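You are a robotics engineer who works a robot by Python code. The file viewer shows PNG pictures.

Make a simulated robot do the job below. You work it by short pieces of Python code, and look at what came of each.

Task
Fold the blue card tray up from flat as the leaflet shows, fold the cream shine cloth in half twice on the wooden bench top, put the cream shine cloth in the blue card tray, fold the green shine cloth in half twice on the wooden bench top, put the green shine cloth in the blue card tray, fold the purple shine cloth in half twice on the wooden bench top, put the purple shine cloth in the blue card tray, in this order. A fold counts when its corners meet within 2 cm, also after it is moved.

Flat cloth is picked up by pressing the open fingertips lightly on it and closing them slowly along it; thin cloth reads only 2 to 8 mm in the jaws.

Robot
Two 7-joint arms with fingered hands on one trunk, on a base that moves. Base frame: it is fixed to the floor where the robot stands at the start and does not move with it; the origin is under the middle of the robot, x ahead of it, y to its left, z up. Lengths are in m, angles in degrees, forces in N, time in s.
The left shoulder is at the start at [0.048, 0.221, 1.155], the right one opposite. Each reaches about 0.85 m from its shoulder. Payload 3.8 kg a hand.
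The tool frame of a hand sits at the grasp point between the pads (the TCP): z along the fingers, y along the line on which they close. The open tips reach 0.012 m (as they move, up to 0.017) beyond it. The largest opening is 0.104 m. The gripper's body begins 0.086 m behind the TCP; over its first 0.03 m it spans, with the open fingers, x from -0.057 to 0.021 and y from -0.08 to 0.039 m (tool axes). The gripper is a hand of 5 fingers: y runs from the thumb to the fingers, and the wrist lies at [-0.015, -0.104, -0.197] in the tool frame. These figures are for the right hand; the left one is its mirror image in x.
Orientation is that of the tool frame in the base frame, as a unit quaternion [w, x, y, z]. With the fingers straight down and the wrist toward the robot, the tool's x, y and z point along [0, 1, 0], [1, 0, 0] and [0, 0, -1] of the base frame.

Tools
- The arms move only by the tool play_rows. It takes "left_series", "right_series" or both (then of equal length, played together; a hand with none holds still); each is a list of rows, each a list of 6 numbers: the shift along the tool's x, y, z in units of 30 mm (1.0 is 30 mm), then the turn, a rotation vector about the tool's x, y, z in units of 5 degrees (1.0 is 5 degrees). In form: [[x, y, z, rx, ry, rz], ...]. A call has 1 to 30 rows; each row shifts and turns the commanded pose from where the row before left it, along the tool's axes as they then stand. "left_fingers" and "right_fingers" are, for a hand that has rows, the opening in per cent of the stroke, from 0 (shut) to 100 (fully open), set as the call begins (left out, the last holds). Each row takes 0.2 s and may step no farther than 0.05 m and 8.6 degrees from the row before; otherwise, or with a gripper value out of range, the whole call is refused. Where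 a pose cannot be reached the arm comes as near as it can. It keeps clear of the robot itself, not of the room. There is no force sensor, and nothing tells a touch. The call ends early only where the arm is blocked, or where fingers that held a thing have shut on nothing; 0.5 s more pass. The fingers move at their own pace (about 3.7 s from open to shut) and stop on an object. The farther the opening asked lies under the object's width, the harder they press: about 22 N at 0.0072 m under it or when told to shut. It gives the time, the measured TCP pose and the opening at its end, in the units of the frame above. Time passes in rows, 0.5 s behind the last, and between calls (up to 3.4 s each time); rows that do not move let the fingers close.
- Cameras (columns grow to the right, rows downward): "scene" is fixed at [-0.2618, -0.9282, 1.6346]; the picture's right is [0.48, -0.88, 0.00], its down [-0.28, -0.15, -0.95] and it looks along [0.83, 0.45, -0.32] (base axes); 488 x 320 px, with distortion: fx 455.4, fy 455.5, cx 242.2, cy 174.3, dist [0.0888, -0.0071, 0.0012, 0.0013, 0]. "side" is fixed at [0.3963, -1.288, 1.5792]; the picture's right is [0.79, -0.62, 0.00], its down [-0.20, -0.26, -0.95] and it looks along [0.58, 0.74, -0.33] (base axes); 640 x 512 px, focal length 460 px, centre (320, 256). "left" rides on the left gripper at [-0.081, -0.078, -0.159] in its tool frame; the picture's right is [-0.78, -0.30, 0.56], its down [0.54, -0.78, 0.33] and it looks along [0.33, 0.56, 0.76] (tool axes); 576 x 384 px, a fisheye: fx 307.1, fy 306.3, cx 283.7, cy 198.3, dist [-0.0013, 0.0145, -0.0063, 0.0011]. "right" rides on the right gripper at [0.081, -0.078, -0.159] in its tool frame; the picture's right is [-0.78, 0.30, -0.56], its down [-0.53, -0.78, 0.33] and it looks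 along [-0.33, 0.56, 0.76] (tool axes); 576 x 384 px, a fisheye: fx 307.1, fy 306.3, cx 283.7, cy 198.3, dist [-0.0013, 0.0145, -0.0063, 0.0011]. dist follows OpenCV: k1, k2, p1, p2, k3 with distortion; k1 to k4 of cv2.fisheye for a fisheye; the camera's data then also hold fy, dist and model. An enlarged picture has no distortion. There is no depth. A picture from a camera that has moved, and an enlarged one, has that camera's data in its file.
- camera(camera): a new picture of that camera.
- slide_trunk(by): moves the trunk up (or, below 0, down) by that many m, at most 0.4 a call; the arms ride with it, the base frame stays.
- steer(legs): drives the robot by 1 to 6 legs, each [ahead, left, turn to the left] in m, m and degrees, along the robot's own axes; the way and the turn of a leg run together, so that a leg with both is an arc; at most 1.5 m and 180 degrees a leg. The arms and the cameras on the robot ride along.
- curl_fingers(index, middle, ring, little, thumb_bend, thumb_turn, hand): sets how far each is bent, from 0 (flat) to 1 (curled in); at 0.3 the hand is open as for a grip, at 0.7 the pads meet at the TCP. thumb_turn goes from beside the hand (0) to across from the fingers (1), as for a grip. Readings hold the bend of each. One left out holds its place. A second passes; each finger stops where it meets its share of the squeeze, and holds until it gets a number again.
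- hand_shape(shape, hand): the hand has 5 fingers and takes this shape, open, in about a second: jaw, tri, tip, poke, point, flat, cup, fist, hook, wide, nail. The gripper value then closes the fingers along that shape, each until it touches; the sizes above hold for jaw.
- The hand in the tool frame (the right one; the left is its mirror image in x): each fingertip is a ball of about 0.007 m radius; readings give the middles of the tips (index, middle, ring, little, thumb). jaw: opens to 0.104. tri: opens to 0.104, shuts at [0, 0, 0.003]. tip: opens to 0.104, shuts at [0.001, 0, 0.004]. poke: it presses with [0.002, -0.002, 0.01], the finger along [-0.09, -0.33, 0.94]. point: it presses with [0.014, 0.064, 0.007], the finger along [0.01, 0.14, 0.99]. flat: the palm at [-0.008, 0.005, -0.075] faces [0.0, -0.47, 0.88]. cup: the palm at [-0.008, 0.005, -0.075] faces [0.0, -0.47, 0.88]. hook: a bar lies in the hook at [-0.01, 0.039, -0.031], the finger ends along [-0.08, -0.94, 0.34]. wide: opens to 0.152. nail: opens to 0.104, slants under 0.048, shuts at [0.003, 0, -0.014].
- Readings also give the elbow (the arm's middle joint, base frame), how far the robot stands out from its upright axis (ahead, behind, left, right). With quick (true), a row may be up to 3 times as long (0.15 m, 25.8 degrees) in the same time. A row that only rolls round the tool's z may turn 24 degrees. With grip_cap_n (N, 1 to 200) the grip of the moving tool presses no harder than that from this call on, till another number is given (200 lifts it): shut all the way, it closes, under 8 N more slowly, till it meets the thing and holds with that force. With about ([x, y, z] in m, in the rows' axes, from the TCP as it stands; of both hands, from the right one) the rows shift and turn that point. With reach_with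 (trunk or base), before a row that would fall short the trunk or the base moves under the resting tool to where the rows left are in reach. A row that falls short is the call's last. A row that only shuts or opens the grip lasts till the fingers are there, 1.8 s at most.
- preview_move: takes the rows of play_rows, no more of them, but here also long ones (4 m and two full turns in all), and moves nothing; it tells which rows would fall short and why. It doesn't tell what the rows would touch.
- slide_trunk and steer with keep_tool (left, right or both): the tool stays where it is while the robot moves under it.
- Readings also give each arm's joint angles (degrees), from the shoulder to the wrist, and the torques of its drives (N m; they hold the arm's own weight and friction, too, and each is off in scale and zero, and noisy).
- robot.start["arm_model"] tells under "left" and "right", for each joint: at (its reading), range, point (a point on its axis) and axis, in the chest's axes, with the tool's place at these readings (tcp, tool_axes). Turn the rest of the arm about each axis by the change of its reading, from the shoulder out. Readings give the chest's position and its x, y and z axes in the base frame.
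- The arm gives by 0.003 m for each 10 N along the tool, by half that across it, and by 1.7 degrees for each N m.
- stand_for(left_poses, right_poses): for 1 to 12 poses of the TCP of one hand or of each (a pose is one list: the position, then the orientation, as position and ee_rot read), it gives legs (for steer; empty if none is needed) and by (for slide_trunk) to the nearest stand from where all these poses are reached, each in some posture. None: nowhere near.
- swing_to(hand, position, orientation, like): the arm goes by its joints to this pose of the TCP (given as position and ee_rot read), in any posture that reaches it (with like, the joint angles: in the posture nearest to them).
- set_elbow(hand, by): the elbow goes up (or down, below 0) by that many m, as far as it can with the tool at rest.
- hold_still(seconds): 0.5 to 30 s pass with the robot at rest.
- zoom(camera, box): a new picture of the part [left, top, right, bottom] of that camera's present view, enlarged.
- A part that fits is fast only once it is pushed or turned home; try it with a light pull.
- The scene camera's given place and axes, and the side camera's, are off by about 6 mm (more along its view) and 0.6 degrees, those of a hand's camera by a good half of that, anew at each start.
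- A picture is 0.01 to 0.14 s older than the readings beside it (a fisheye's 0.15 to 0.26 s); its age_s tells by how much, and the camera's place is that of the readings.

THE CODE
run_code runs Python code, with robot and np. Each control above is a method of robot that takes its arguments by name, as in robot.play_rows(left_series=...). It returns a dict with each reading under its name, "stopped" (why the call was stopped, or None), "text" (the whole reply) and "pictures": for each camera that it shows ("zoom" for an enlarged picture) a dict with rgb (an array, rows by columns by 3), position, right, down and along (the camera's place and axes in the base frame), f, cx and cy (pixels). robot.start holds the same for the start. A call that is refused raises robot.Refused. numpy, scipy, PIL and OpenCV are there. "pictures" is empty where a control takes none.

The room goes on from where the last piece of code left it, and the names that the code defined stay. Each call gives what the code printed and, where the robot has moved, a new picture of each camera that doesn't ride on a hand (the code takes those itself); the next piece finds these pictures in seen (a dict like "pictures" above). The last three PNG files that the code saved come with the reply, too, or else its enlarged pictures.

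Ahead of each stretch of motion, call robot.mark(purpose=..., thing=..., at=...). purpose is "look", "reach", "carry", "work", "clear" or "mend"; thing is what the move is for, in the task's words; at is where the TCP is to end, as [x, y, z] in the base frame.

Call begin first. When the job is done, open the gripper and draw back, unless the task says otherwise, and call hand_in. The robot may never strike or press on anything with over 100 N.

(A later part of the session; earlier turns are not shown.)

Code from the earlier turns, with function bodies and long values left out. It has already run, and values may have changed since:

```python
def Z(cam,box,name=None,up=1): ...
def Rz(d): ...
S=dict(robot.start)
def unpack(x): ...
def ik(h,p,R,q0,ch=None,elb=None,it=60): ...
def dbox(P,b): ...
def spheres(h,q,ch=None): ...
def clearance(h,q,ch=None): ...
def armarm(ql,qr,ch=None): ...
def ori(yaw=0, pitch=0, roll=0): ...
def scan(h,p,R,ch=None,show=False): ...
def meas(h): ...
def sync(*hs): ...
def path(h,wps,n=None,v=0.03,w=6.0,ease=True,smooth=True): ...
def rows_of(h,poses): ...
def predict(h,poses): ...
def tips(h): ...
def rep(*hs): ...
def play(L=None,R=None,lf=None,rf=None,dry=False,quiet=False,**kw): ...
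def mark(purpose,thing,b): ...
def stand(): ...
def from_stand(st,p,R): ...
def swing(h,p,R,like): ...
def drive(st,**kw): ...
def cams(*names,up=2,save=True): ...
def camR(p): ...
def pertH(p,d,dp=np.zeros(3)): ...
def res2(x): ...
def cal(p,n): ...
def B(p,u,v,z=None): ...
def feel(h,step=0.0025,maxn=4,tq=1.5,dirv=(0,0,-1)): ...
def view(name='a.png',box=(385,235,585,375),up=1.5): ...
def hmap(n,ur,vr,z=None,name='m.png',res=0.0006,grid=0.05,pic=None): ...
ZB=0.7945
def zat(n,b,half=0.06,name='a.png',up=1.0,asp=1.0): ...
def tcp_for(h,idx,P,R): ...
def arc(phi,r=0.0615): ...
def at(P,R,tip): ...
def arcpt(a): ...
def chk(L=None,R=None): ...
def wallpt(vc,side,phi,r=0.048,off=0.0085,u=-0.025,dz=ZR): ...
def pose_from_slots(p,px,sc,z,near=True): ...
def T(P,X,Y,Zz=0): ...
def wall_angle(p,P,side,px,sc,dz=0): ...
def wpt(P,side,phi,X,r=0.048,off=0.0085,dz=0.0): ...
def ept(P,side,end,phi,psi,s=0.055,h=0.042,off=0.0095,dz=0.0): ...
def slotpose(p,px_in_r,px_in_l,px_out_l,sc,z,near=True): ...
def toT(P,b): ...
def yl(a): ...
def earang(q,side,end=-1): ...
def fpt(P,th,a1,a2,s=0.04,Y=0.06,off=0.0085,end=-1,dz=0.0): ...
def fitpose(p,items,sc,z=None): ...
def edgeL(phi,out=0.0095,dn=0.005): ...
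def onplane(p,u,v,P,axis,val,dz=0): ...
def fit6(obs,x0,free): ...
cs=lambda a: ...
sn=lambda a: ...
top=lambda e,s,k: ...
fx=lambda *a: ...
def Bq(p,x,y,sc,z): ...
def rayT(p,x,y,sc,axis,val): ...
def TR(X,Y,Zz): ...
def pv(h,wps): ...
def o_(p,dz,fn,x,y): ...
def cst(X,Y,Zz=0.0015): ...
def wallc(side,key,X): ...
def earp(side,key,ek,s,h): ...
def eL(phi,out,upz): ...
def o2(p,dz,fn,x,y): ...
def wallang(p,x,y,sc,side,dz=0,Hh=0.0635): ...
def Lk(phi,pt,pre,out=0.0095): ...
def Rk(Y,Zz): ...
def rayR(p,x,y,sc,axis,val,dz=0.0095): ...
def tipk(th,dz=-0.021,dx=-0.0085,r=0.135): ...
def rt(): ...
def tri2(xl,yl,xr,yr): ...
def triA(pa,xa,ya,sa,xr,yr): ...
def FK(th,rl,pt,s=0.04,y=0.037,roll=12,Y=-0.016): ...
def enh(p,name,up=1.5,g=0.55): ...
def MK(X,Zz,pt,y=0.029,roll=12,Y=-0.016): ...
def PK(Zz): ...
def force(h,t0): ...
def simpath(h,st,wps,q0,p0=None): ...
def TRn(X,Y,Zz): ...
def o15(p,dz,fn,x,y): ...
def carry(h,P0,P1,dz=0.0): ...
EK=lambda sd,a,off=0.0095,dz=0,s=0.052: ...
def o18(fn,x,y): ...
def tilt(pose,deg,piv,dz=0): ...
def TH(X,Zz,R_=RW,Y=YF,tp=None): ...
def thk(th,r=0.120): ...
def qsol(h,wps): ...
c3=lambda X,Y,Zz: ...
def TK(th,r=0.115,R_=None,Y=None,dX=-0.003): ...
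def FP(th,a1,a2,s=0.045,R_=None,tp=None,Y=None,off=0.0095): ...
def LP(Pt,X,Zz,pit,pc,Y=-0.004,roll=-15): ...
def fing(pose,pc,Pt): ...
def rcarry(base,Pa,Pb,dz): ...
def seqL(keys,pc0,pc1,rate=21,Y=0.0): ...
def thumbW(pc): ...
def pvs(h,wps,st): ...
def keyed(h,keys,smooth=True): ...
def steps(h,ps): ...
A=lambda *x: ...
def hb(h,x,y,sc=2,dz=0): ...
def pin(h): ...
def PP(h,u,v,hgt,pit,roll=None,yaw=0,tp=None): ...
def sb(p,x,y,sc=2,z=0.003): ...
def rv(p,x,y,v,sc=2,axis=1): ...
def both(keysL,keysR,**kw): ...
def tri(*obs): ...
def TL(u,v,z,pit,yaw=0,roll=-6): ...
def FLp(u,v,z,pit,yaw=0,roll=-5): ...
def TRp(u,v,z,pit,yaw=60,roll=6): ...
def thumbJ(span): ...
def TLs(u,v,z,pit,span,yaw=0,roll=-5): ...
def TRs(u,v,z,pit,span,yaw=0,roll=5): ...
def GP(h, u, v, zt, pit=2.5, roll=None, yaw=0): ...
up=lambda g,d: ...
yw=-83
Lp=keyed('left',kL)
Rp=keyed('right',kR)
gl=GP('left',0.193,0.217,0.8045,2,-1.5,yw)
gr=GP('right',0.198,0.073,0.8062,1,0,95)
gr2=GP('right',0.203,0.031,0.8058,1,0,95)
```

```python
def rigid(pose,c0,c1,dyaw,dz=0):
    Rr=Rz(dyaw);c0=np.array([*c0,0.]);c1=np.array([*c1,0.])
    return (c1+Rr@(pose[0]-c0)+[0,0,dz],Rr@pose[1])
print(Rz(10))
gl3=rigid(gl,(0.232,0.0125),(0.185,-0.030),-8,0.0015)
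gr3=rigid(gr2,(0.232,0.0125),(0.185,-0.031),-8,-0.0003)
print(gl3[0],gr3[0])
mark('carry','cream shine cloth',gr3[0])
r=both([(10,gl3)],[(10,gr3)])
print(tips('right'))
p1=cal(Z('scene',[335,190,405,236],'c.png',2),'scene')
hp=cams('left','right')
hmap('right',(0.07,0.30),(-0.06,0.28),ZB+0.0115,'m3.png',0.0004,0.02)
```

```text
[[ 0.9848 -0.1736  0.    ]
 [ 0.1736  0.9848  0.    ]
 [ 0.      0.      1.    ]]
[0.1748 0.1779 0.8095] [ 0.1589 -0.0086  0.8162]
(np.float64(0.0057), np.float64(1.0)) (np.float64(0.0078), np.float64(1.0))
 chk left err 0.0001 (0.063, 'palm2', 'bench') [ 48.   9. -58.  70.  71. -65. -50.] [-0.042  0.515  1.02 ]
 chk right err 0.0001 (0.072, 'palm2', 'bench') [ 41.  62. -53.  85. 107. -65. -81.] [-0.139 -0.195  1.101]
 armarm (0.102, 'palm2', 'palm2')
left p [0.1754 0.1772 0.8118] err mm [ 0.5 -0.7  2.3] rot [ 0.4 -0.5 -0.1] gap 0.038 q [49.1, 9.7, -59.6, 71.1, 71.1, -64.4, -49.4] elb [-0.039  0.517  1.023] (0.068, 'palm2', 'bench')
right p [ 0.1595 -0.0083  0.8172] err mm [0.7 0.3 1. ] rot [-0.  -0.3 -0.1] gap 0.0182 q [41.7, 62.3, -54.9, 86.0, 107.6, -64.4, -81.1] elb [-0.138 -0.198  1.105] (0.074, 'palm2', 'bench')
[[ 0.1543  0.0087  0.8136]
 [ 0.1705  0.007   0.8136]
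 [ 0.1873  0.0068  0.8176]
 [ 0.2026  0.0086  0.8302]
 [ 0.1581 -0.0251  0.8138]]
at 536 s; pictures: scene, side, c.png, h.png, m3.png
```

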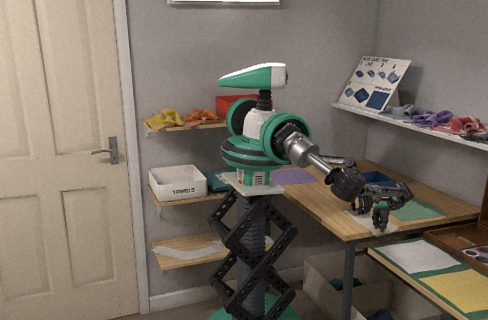

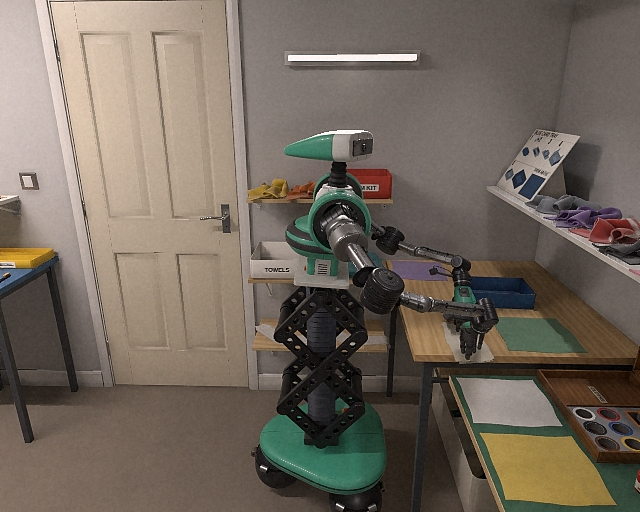

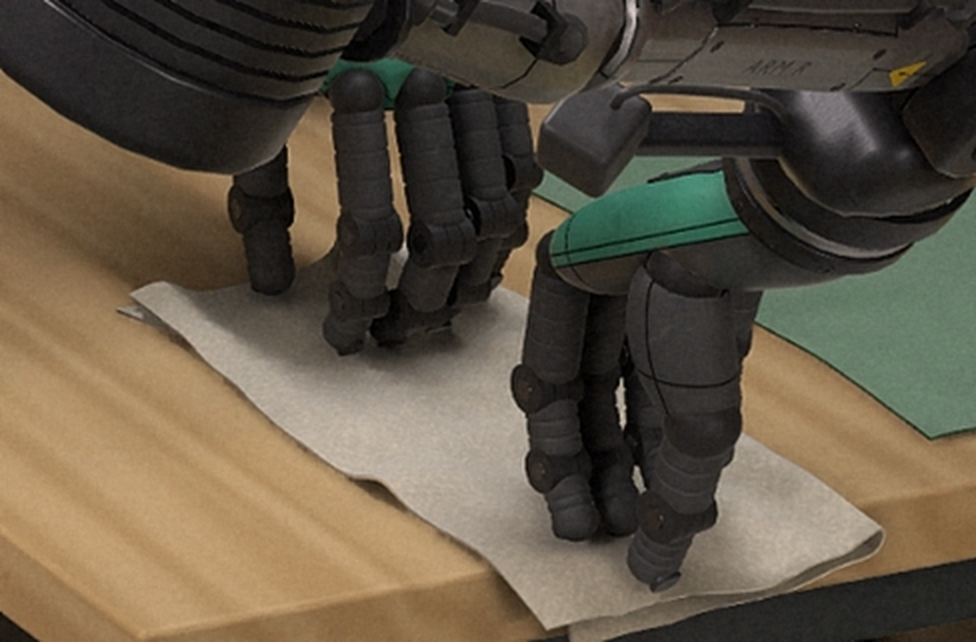

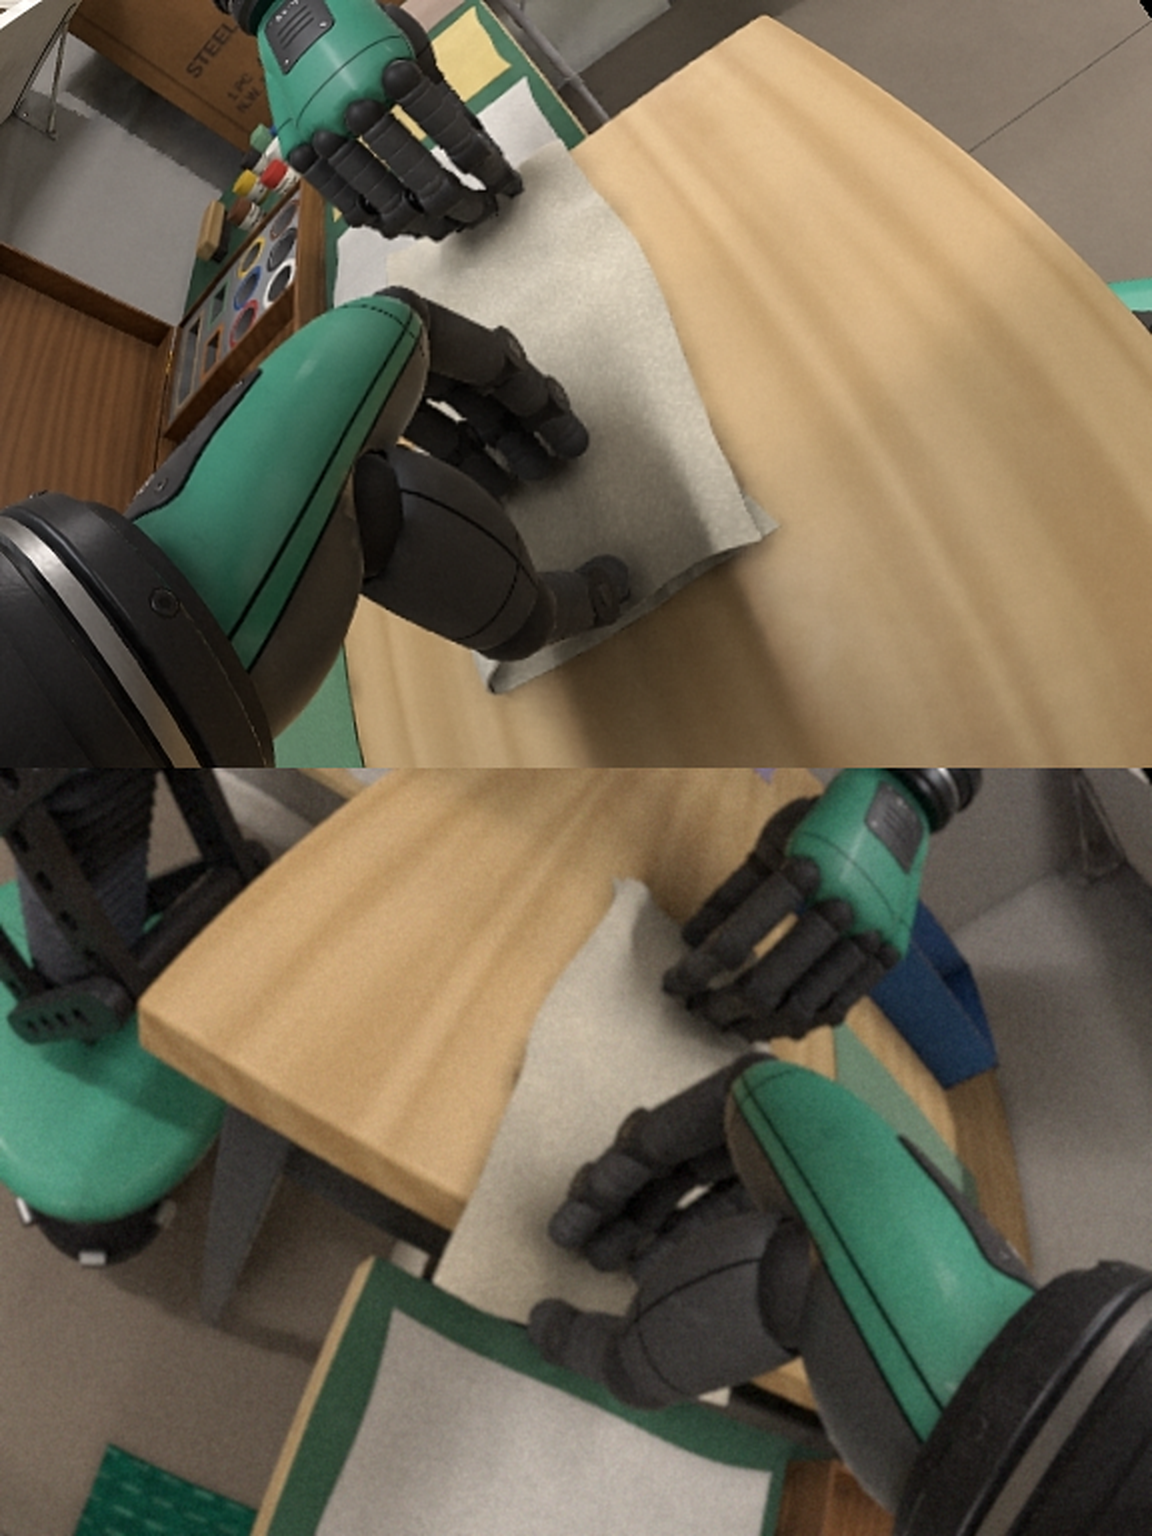

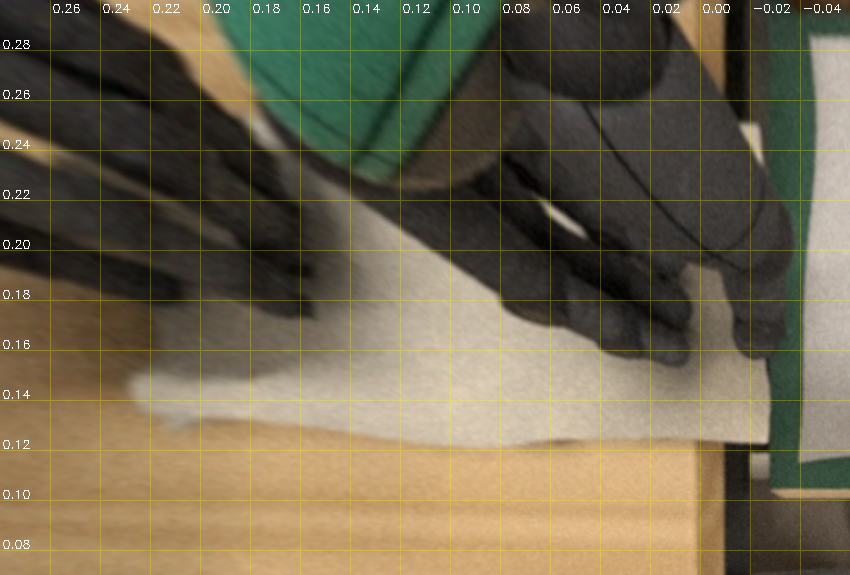

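```python
ps=cal(Z('scene',[366,220,402,242],'a.png',2),'scene')
pv_=view('v.png',(448,340,500,372),2)
pr=zat('right',A(0.15,-0.02,0.805),0.06,'b.png',1.5)
```

```text
at 536 s; pictures: a.png, v.png, b.png
```

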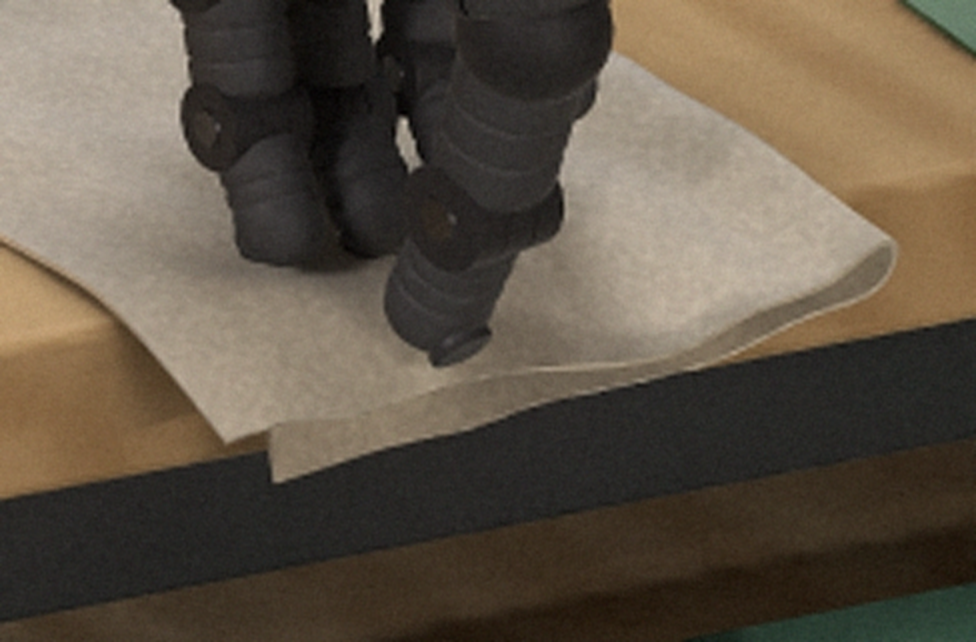

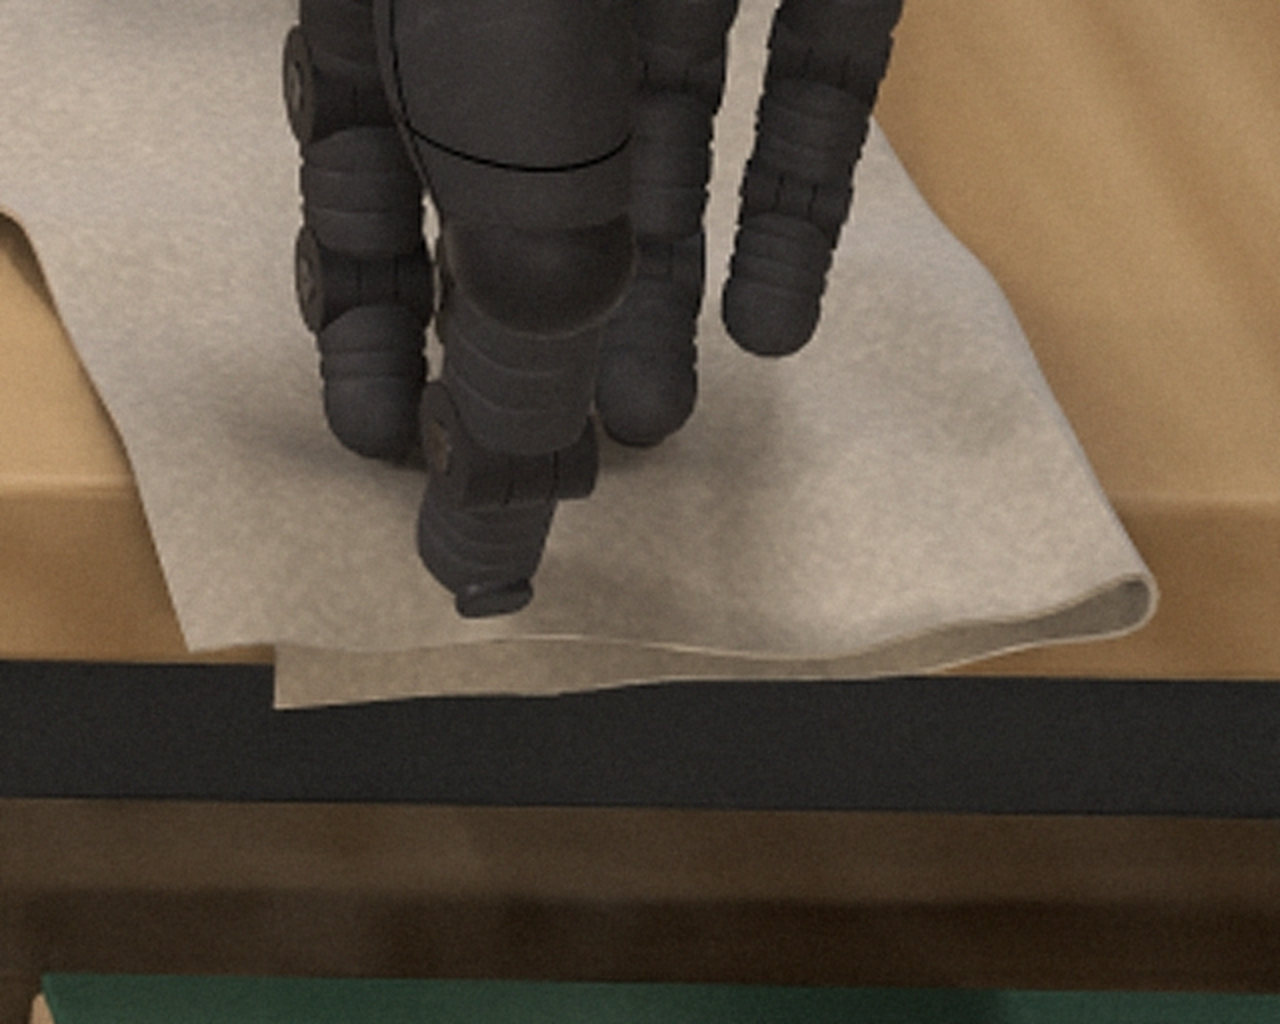

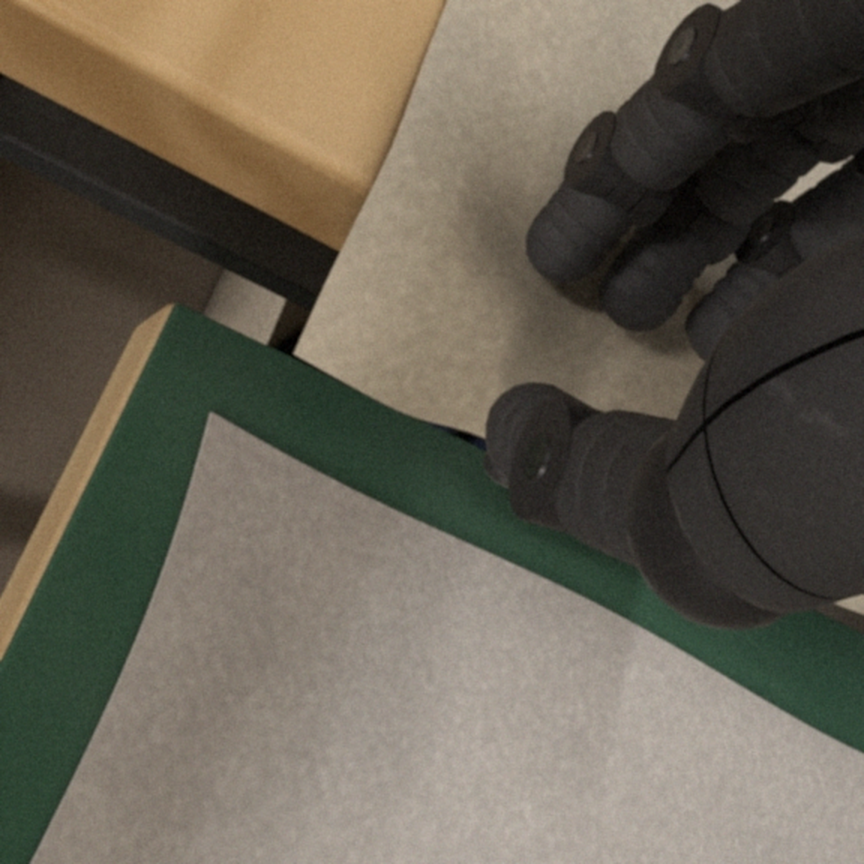

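```python
print('top corner',tri((ps,226/2,442/2,0),(pv_,189/2,650/2,0),(pr,293/1.5,353/1.5,0.0085)),tri((ps,226/2,442/2,0),(pv_,189/2,650/2,0)))
print('bot corner',tri((ps,274/2,483/2,0),(pv_,275/2,709/2,0)))
print('fold end',tri((ps,893/2,255/2,0),(pv_,1153/2,597/2,0)))
print('bench edge', sb(pv_,60,487,2,0),sb(pv_,1200,500,2,0))
print('thumb nail',tri((ps,460/2,348/2,0),(pv_,492/2,597/2,0)))
for v_ in (-0.02,-0.025,-0.03): print(v_,rv(pv_,660,682,v_),rv(pv_,660,648,v_))
```

```text
top corner [ 0.1248 -0.0237  0.7884] [ 0.1227 -0.0261  0.7898]
bot corner [ 0.1358 -0.0216  0.7785]
fold end [ 0.2439 -0.0258  0.8002]
bench edge [0.113  0.0053 0.7945] [0.261  0.0068 0.7945]
thumb nail [ 0.1581 -0.0335  0.8027]
-0.02 [ 0.1851 -0.02    0.7824] [ 0.1845 -0.02    0.7874]
-0.025 [ 0.1834 -0.025   0.7855] [ 0.1828 -0.025   0.7905]
-0.03 [ 0.1817 -0.03    0.7886] [ 0.1811 -0.03    0.7936]
at 536 s; pictures: none, as the robot has not moved
```

```python
TR=lambda u,v,z,pit,span,roll=-5,yaw=90: TRs(u,v,z,pit,span,yaw,roll)
kR=[(3,TR(0.162,-0.037,0.824,5,0.045,-1,88)),(8,TR(0.180,-0.052,0.803,26,0.07,-4)),(11,TR(0.183,-0.043,0.782,33,0.07)),(15,TR(0.183,-0.016,0.779,33,0.07))]
Rp=keyed('right',kR)
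for i,(p,R) in enumerate(Rp):
    sp=min(0.07,0.033+0.028*0.2*(i+1))
    print(i,(p+R@[0,-sp/2,0.0025]).round(3),(p+R@[0.006,sp/2,0.004]).round(3),(p+R@[-0.011,sp/2,0.004]).round(3))
mark('reach','cream shine cloth',Rp[-1][0])
r=both(None,kR,rf=54)
print(tips('right'))
ps=cal(Z('scene',[360,210,410,242],'a.png',2),'scene')
pr=zat('right',A(0.18,-0.01,0.80),0.07,'b.png',1.5)
```

```text
0 [ 0.159 -0.029  0.817] [0.155 0.01  0.817] [0.171 0.009 0.817]
1 [ 0.16  -0.034  0.822] [0.156 0.011 0.823] [0.173 0.01  0.823]
2 [ 0.162 -0.038  0.824] [0.158 0.012 0.827] [0.175 0.011 0.827]
3 [ 0.165 -0.043  0.822] [0.16  0.013 0.828] [0.177 0.012 0.828]
4 [ 0.169 -0.047  0.818] [0.164 0.013 0.83 ] [0.181 0.013 0.83 ]
5 [ 0.173 -0.05   0.813] [0.168 0.014 0.831] [0.185 0.014 0.832]
6 [ 0.177 -0.052  0.808] [0.172 0.014 0.833] [0.189 0.013 0.834]
7 [ 0.18  -0.051  0.803] [0.174 0.013 0.832] [0.191 0.012 0.833]
8 [ 0.181 -0.049  0.797] [0.176 0.013 0.829] [0.192 0.012 0.83 ]
9 [ 0.183 -0.046  0.788] [0.177 0.015 0.823] [0.194 0.014 0.824]
10 [ 0.183 -0.042  0.783] [0.177 0.018 0.819] [0.194 0.017 0.82 ]
11 [ 0.183 -0.036  0.781] [0.177 0.023 0.818] [0.194 0.023 0.819]
12 [ 0.183 -0.028  0.78 ] [0.177 0.032 0.817] [0.194 0.031 0.818]
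13 [ 0.183 -0.02   0.78 ] [0.177 0.04  0.816] [0.194 0.039 0.817]
14 [ 0.183 -0.015  0.78 ] [0.177 0.045 0.816] [0.194 0.044 0.817]
(np.float64(0.0085), np.float64(5.1))
 chk right err 0.0001 (0.051, 'palm2', 'bench') [  36.   47.  -45.   54.  135.  -80. -115.] [-0.116 -0.149  1.049]
 armarm (0.104, 'palm2', 'palm2')
right p [0.1823 0.0121 0.7999] err mm [-0.5 -0.7 -0.8] rot [-0.5  0.2 -0.2] gap 0.0564 q [36.3, 47.3, -45.2, 54.9, 134.3, -79.6, -114.7] elb [-0.116 -0.15   1.05 ] (0.052, 'palm2', 'bench')
[[ 0.1774  0.0452  0.8157]
 [ 0.1937  0.0434  0.8164]
 [ 0.209   0.0399  0.8204]
 [ 0.2234  0.036   0.8331]
 [ 0.1821 -0.0171  0.7781]]
at 539 s; pictures: scene, side, a.png, b.png
```

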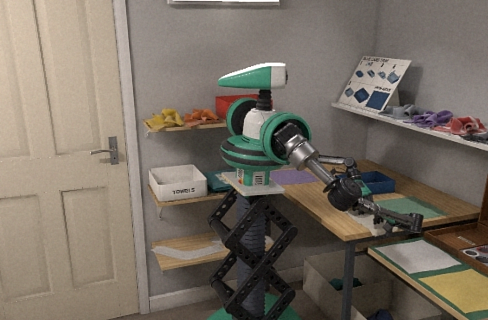

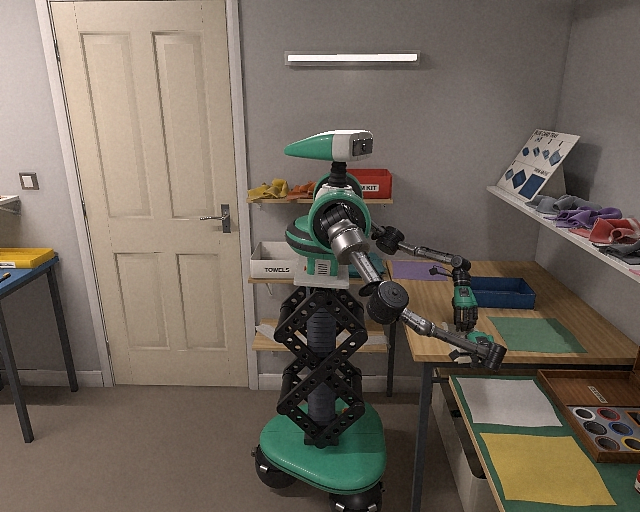

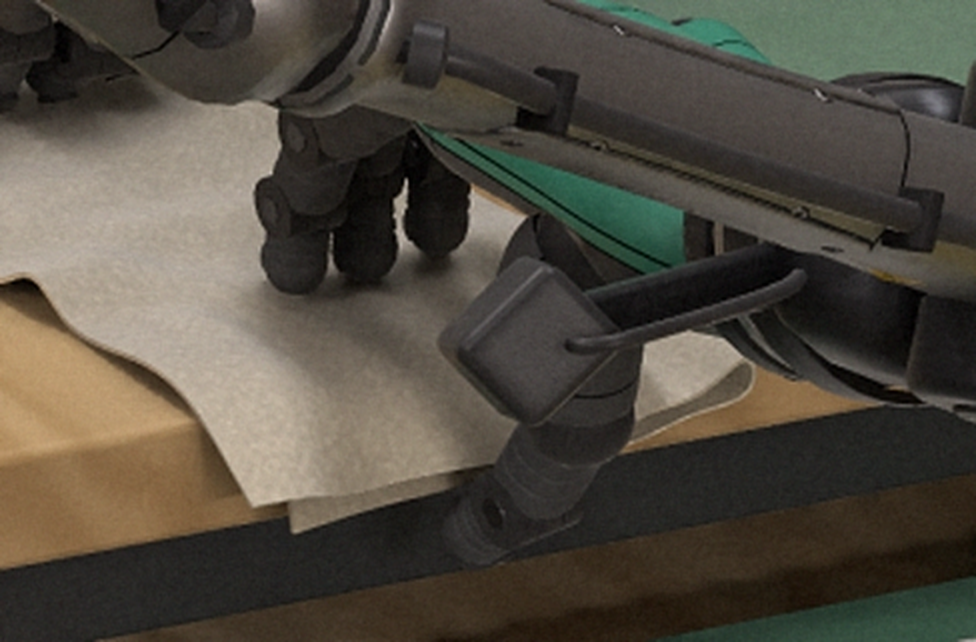

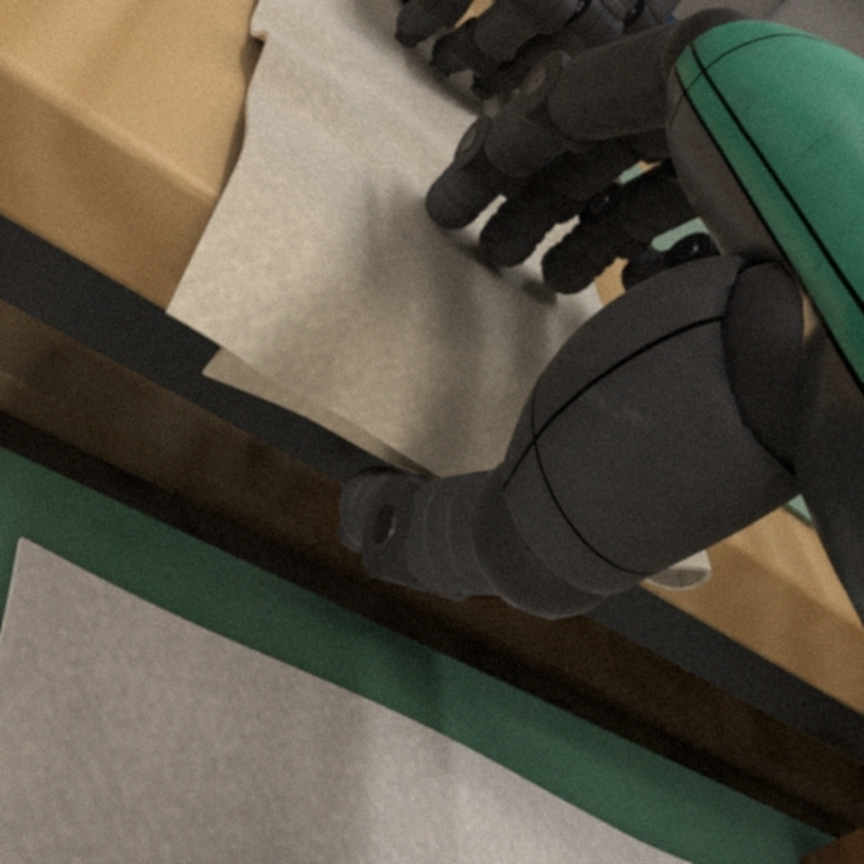

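```python
zs=[0.782,0.788,0.793,0.797,0.801,0.804,0.806,0.808,0.809,0.809,0.809,0.809]
vs=[-0.014,-0.0125]+[-0.012]*10
Rp=[TR(0.183,v_,z_,33,max(0.016,0.07-0.0056*(i+1.6))) for i,(v_,z_) in enumerate(zip(vs,zs))]
mark('work','cream shine cloth',Rp[-1][0])
if chk(R=Rp): play(R=Rp,rf=0)
print(tips('right'),S['right_fingertips'])
ps=cal(Z('scene',[350,200,410,242],'a.png',2),'scene')
pr=zat('right',A(0.18,0.0,0.81),0.07,'b.png',1.5)
```

```text
chk right err 0.0001 (0.053, 'palm2', 'bench') [  37.   49.  -44.   54.  135.  -82. -114.] [-0.118 -0.157  1.057]
 armarm (0.129, 'palm2', 'palm2')
right p [ 0.1827 -0.0067  0.8159] err mm [-0.1 -0.8 -0.1] rot [-0.4  0.  -0.1] gap 0.0 q [36.8, 49.1, -43.9, 54.8, 134.6, -82.0, -114.0] elb [-0.118 -0.157  1.057] (0.074, 'palm2', 'bench')
[[ 0.1768 -0.0047  0.8131]
 [ 0.1938 -0.0047  0.8138]
 [ 0.2096 -0.0087  0.8177]
 [ 0.2248 -0.0131  0.8298]
 [ 0.183  -0.0142  0.8069]] [[0.0061, 0.0001, 0.0029], [-0.0108, 0.0005, 0.0038], [-0.0271, -0.0007, -0.0002], [-0.0433, 0.0021, -0.0115], [0.0, -0.0112, 0.0035]]
at 542 s; pictures: scene, side, a.png, b.png
```

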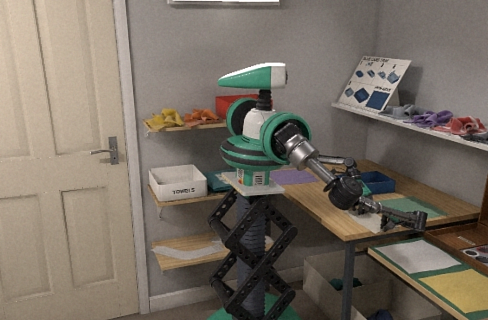

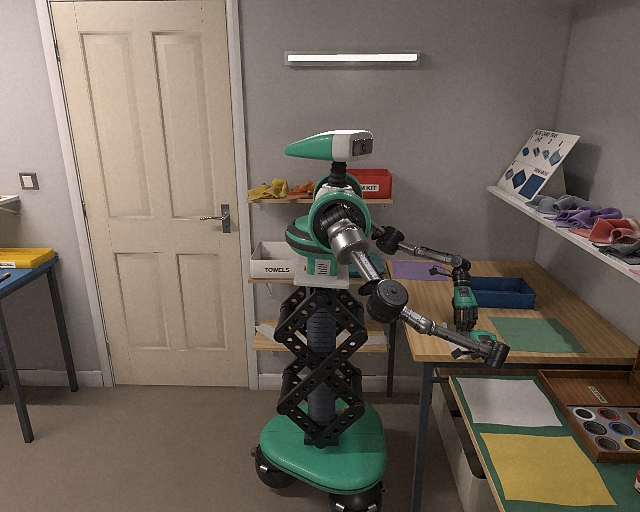

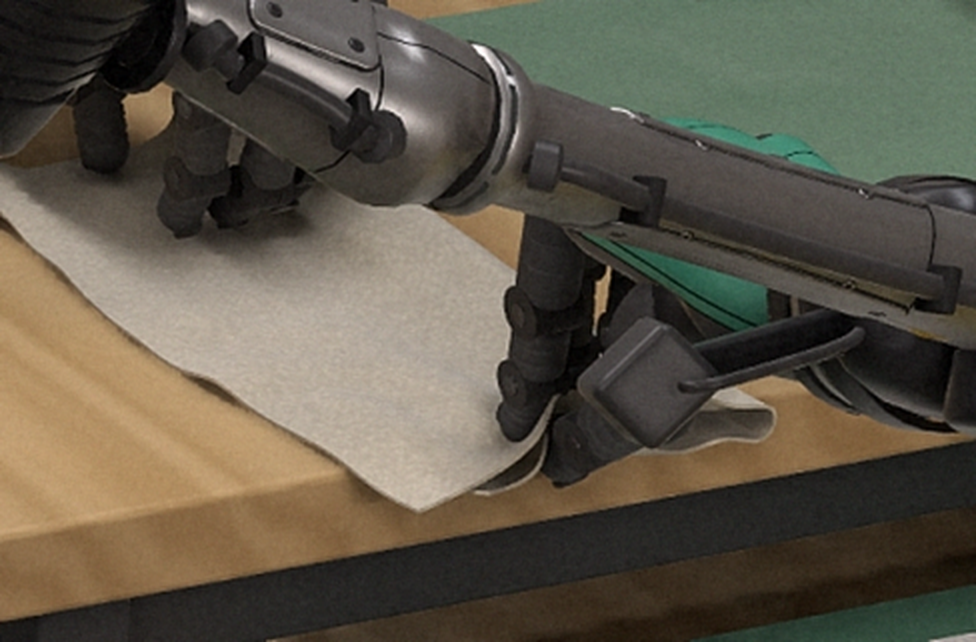

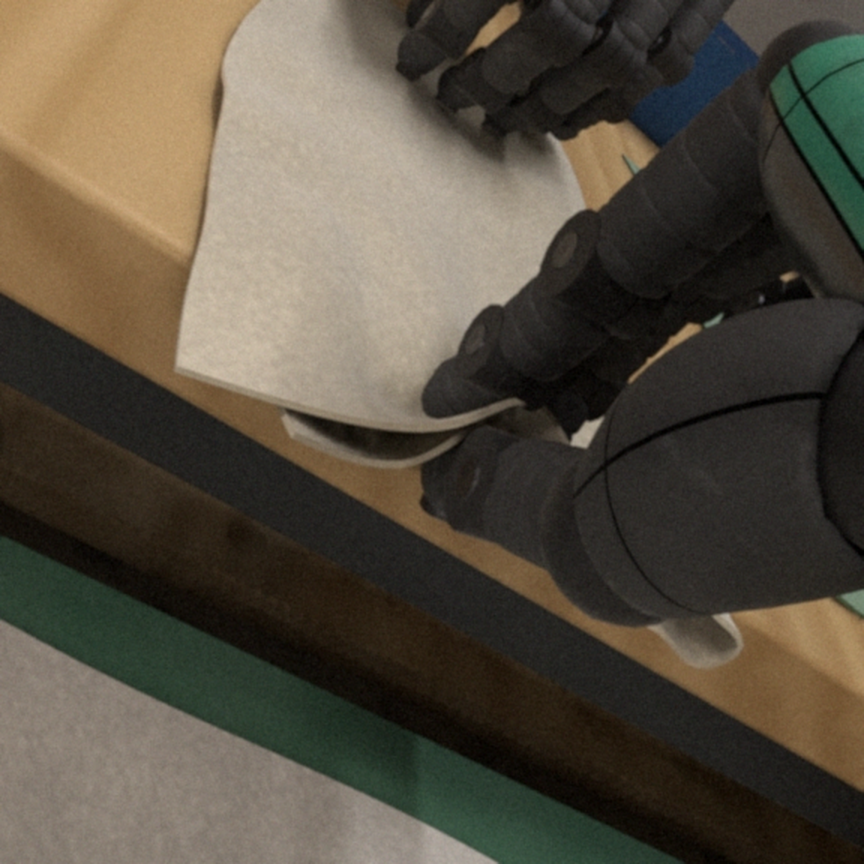

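```python
pr_=pin('right')
def RP(u,v,z,pit,roll=-3,yaw=90): return at(A(u,v,z),ori(yaw,pit,roll),pr_)
kR=[(4,RP(0.184,0.003,0.845,31,-5)),(9,RP(0.185,0.045,0.886,22,-4)),(14,RP(0.186,0.10,0.897,10,-2)),(20,RP(0.187,0.165,0.862,-4,0))]
gl4=up(GP('left',0.18,0.335,0.806,8,-1.5,-90),0.06)
kL=[(7,gl3),(10,up(gl3,0.03)),(20,gl4)]
mark('work','cream shine cloth',kR[-1][1][0])
r=both(kL,kR)
ps=cal(Z('scene',[330,180,400,232],'a.png',2),'scene')
hp=cams('left','right')
```

```text
(np.float64(0.0224), np.float64(0.9)) (np.float64(0.0159), np.float64(2.9))
 chk left err 0.0001 (0.025, 'elb', 'upper') [ 43.  33. -46.  88.  87. -72. -59.] [-0.081  0.636  1.034]
 chk right err 0.0 (0.078, 'palm2', 'bench') [ 58.  43. -66.  91.  89. -67. -52.] [-0.054 -0.127  1.091]
 armarm (0.057, 'palm2', 'palm2')
left p [0.1803 0.3347 0.8693] err mm [ 0.3 -0.3 -0.2] rot [ 0.   0.2 -0.4] gap 0.0363 q [42.7, 33.0, -45.0, 88.1, 86.9, -72.8, -59.0] elb [-0.08   0.634  1.031] (0.029, 'elb', 'upper')
right p [0.1863 0.1712 0.8626] err mm [ 0.4  0.5 -2.4] rot [-0.3  0.1 -0.1] gap 0.0 q [57.6, 42.5, -65.7, 91.1, 89.1, -66.6, -51.6] elb [-0.053 -0.127  1.089] (0.118, 'palm2', 'bench')
at 547 s; pictures: scene, side, a.png, h.png
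```

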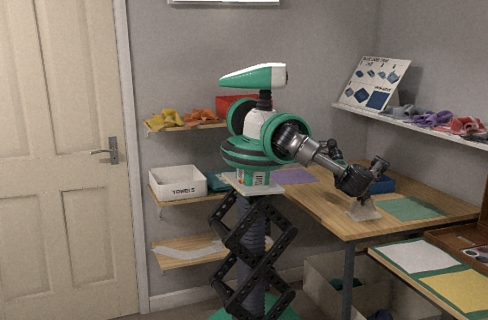

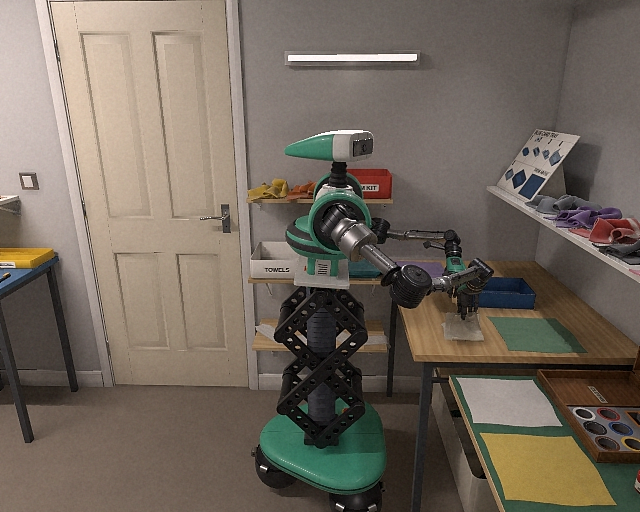

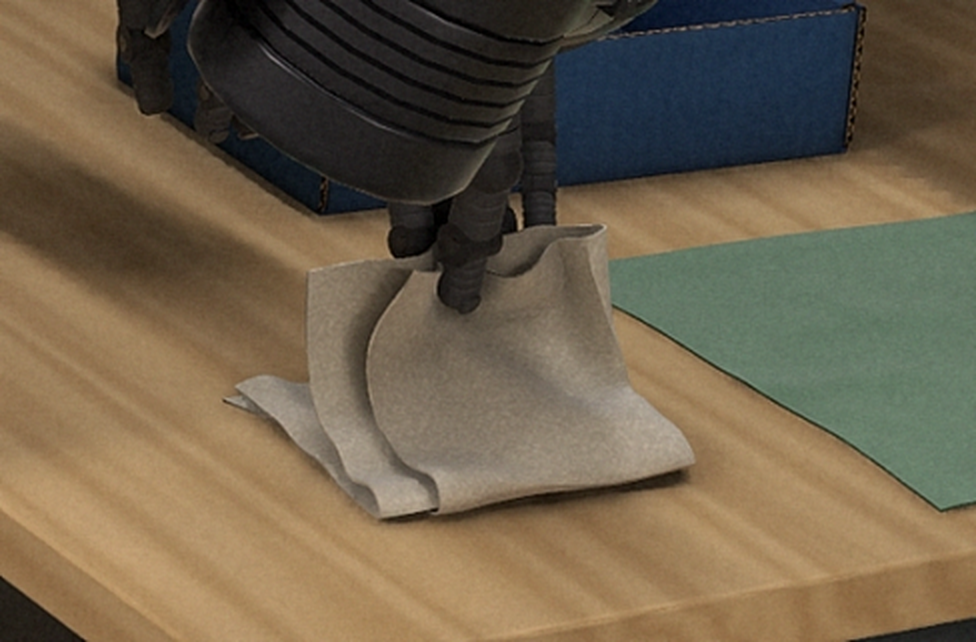

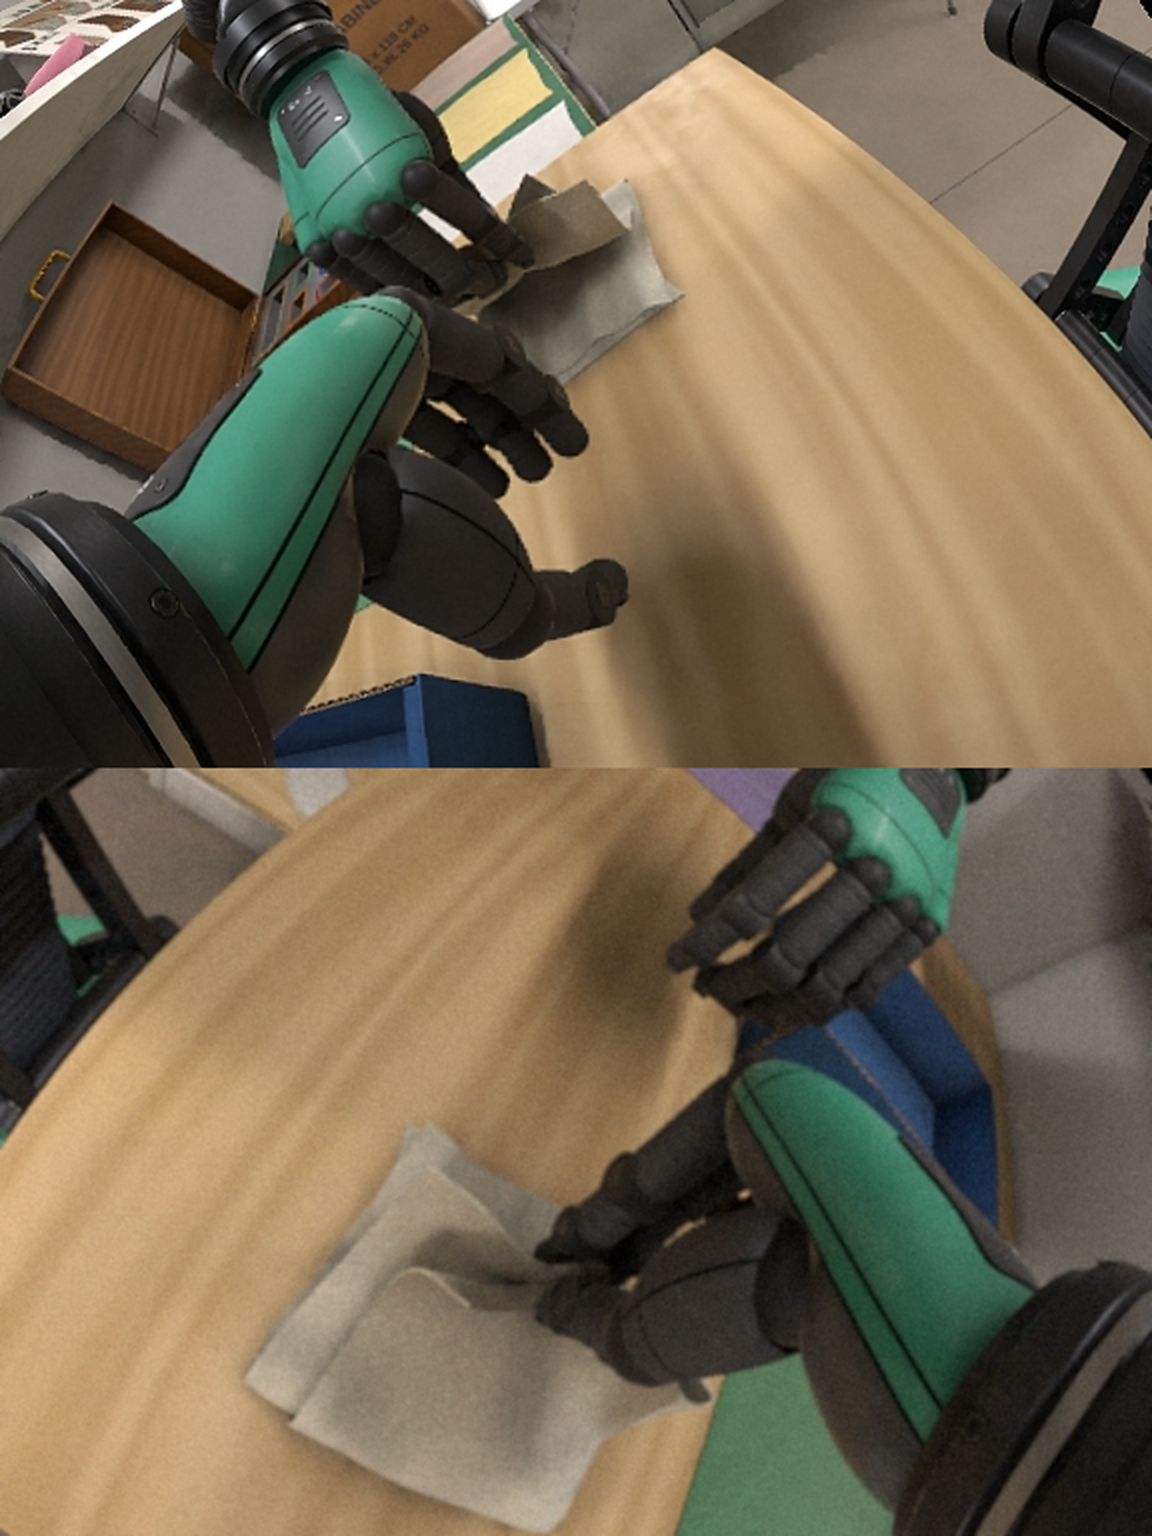

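```python
for nm,x,y,dz in [('bL',407,1126,0),('tL',432,1124,0.004),('fold in',245,1380,0.004),('fold out',292,1420,0.004),('fold far',545,1530,0.004)]:
    print(nm,hb('right',x,y,2,dz-0.001))
print('left cam',hb('left',685,296),hb('left',676,303))
print('scene',sb(ps,222,402,2,0.001),sb(ps,236,387,2,0.006),sb(ps,380,517,2,0.003),sb(ps,693,463,2,0.008))
cR=cal(hp['right'],'right');cL=cal(hp['left'],'left')
print('inner corner',tri((ps,307/2,270/2,0),(cR,428/2,(1168-768)/2,0.0085),(cL,628/2,229/2,0)))
print('outer corner',tri((ps,413/2,271/2,0),(cR,470/2,(1306-768)/2,0.0085),(cL,526/2,175/2,0)))
print('far corner',tri((ps,605/2,228/2,0),(cR,708/2,(1398-768)/2,0.0085)))
print(tips('right'))
p1=zat('left',A(0.16,0.18,0.83),0.08,'b.png',1.5)
p2=zat('right',A(0.15,0.17,0.83),0.07,'c.png',1.5)
```

```text
bL [0.1265 0.2104 0.806 ]
tL [0.1342 0.2152 0.81  ]
fold in [0.1188 0.0977 0.81  ]
fold out [0.1387 0.0931 0.81  ]
fold far [0.2453 0.0907 0.81  ]
left cam [0.1218 0.2085 0.7975] [0.1277 0.2092 0.7975]
scene [0.1254 0.2147 0.7955] [0.1315 0.2152 0.8005] [0.1186 0.1002 0.7975] [0.2451 0.0911 0.8025]
inner corner [0.1326 0.1851 0.8476]
outer corner [0.1538 0.1414 0.8723]
far corner [0.2408 0.1495 0.8727]
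[[0.1795 0.1728 0.8588]
 [0.1971 0.1714 0.8588]
 [0.2134 0.1704 0.8628]
 [0.2284 0.174  0.8741]
 [0.1864 0.1623 0.8608]]
at 547 s; pictures: b.png, c.png
```

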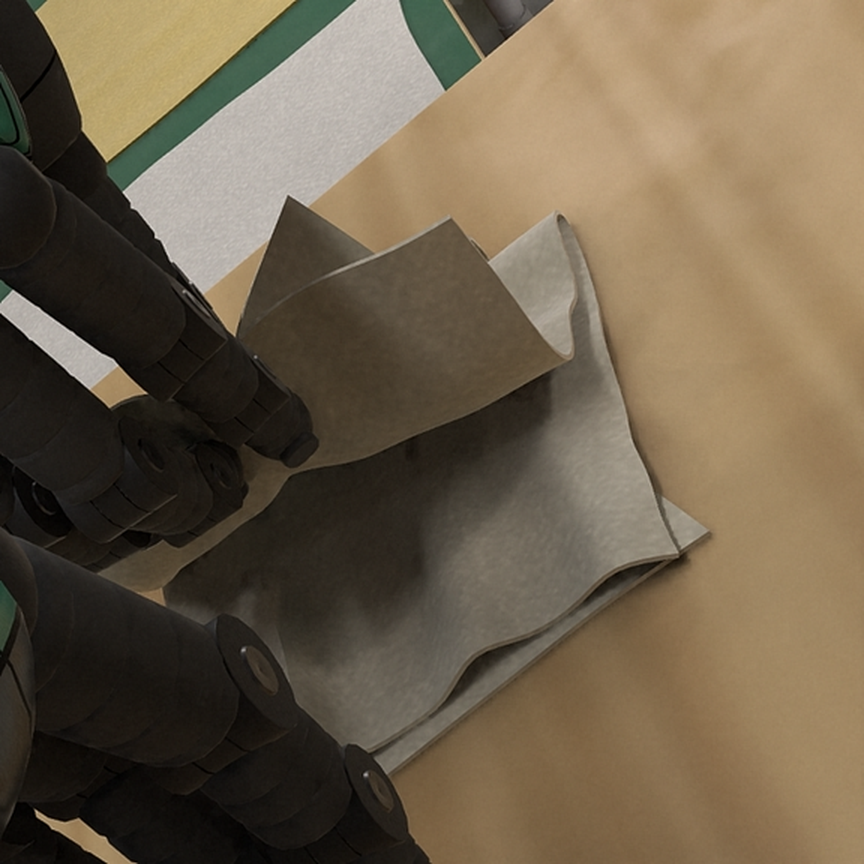

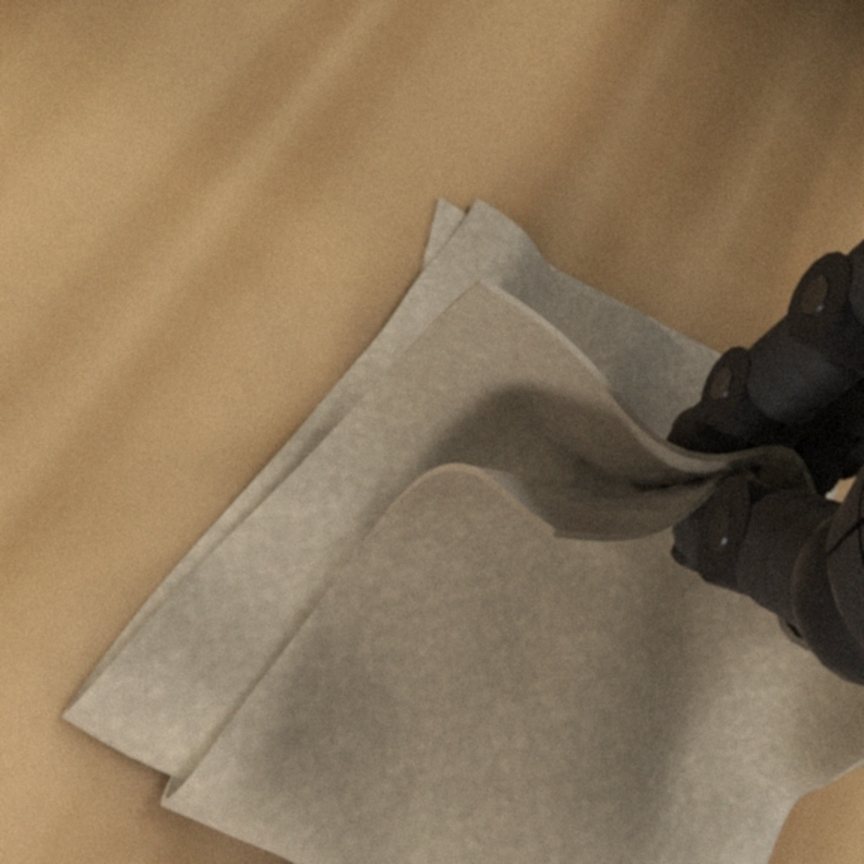

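```python
kR=[(3,RP(0.184,0.180,0.846,-14,0)),(7,RP(0.182,0.190,0.827,-27,0))]
mark('work','cream shine cloth',kR[-1][1][0])
r=both(None,kR)
print(tips('right'))
ps=cal(Z('scene',[330,180,400,232],'a.png',2),'scene')
p1=zat('left',A(0.16,0.19,0.82),0.08,'b.png',1.5)
p2=zat('right',A(0.15,0.18,0.82),0.075,'c.png',1.5)
```

```text
(np.float64(0.009), np.float64(4.1))
 chk right err 0.0 (0.071, 'palm2', 'bench') [ 65.  28. -78.  85.  71. -77. -35.] [-0.009 -0.062  1.092]
 armarm (0.034, 'palm2', 'palm2')
right p [0.181  0.1961 0.8254] err mm [ 0.2 -0.3 -2.2] rot [0.1 0.1 0.2] gap 0.0 q [64.3, 28.1, -77.6, 84.8, 70.1, -77.0, -35.5] elb [-0.01  -0.062  1.089] (0.07, 'palm2', 'bench')
[[0.1742 0.1961 0.8213]
 [0.19   0.1951 0.8213]
 [0.2081 0.1956 0.8258]
 [0.2231 0.2033 0.8349]
 [0.1812 0.1872 0.8271]]
at 549 s; pictures: scene, side, a.png, b.png, c.png
```

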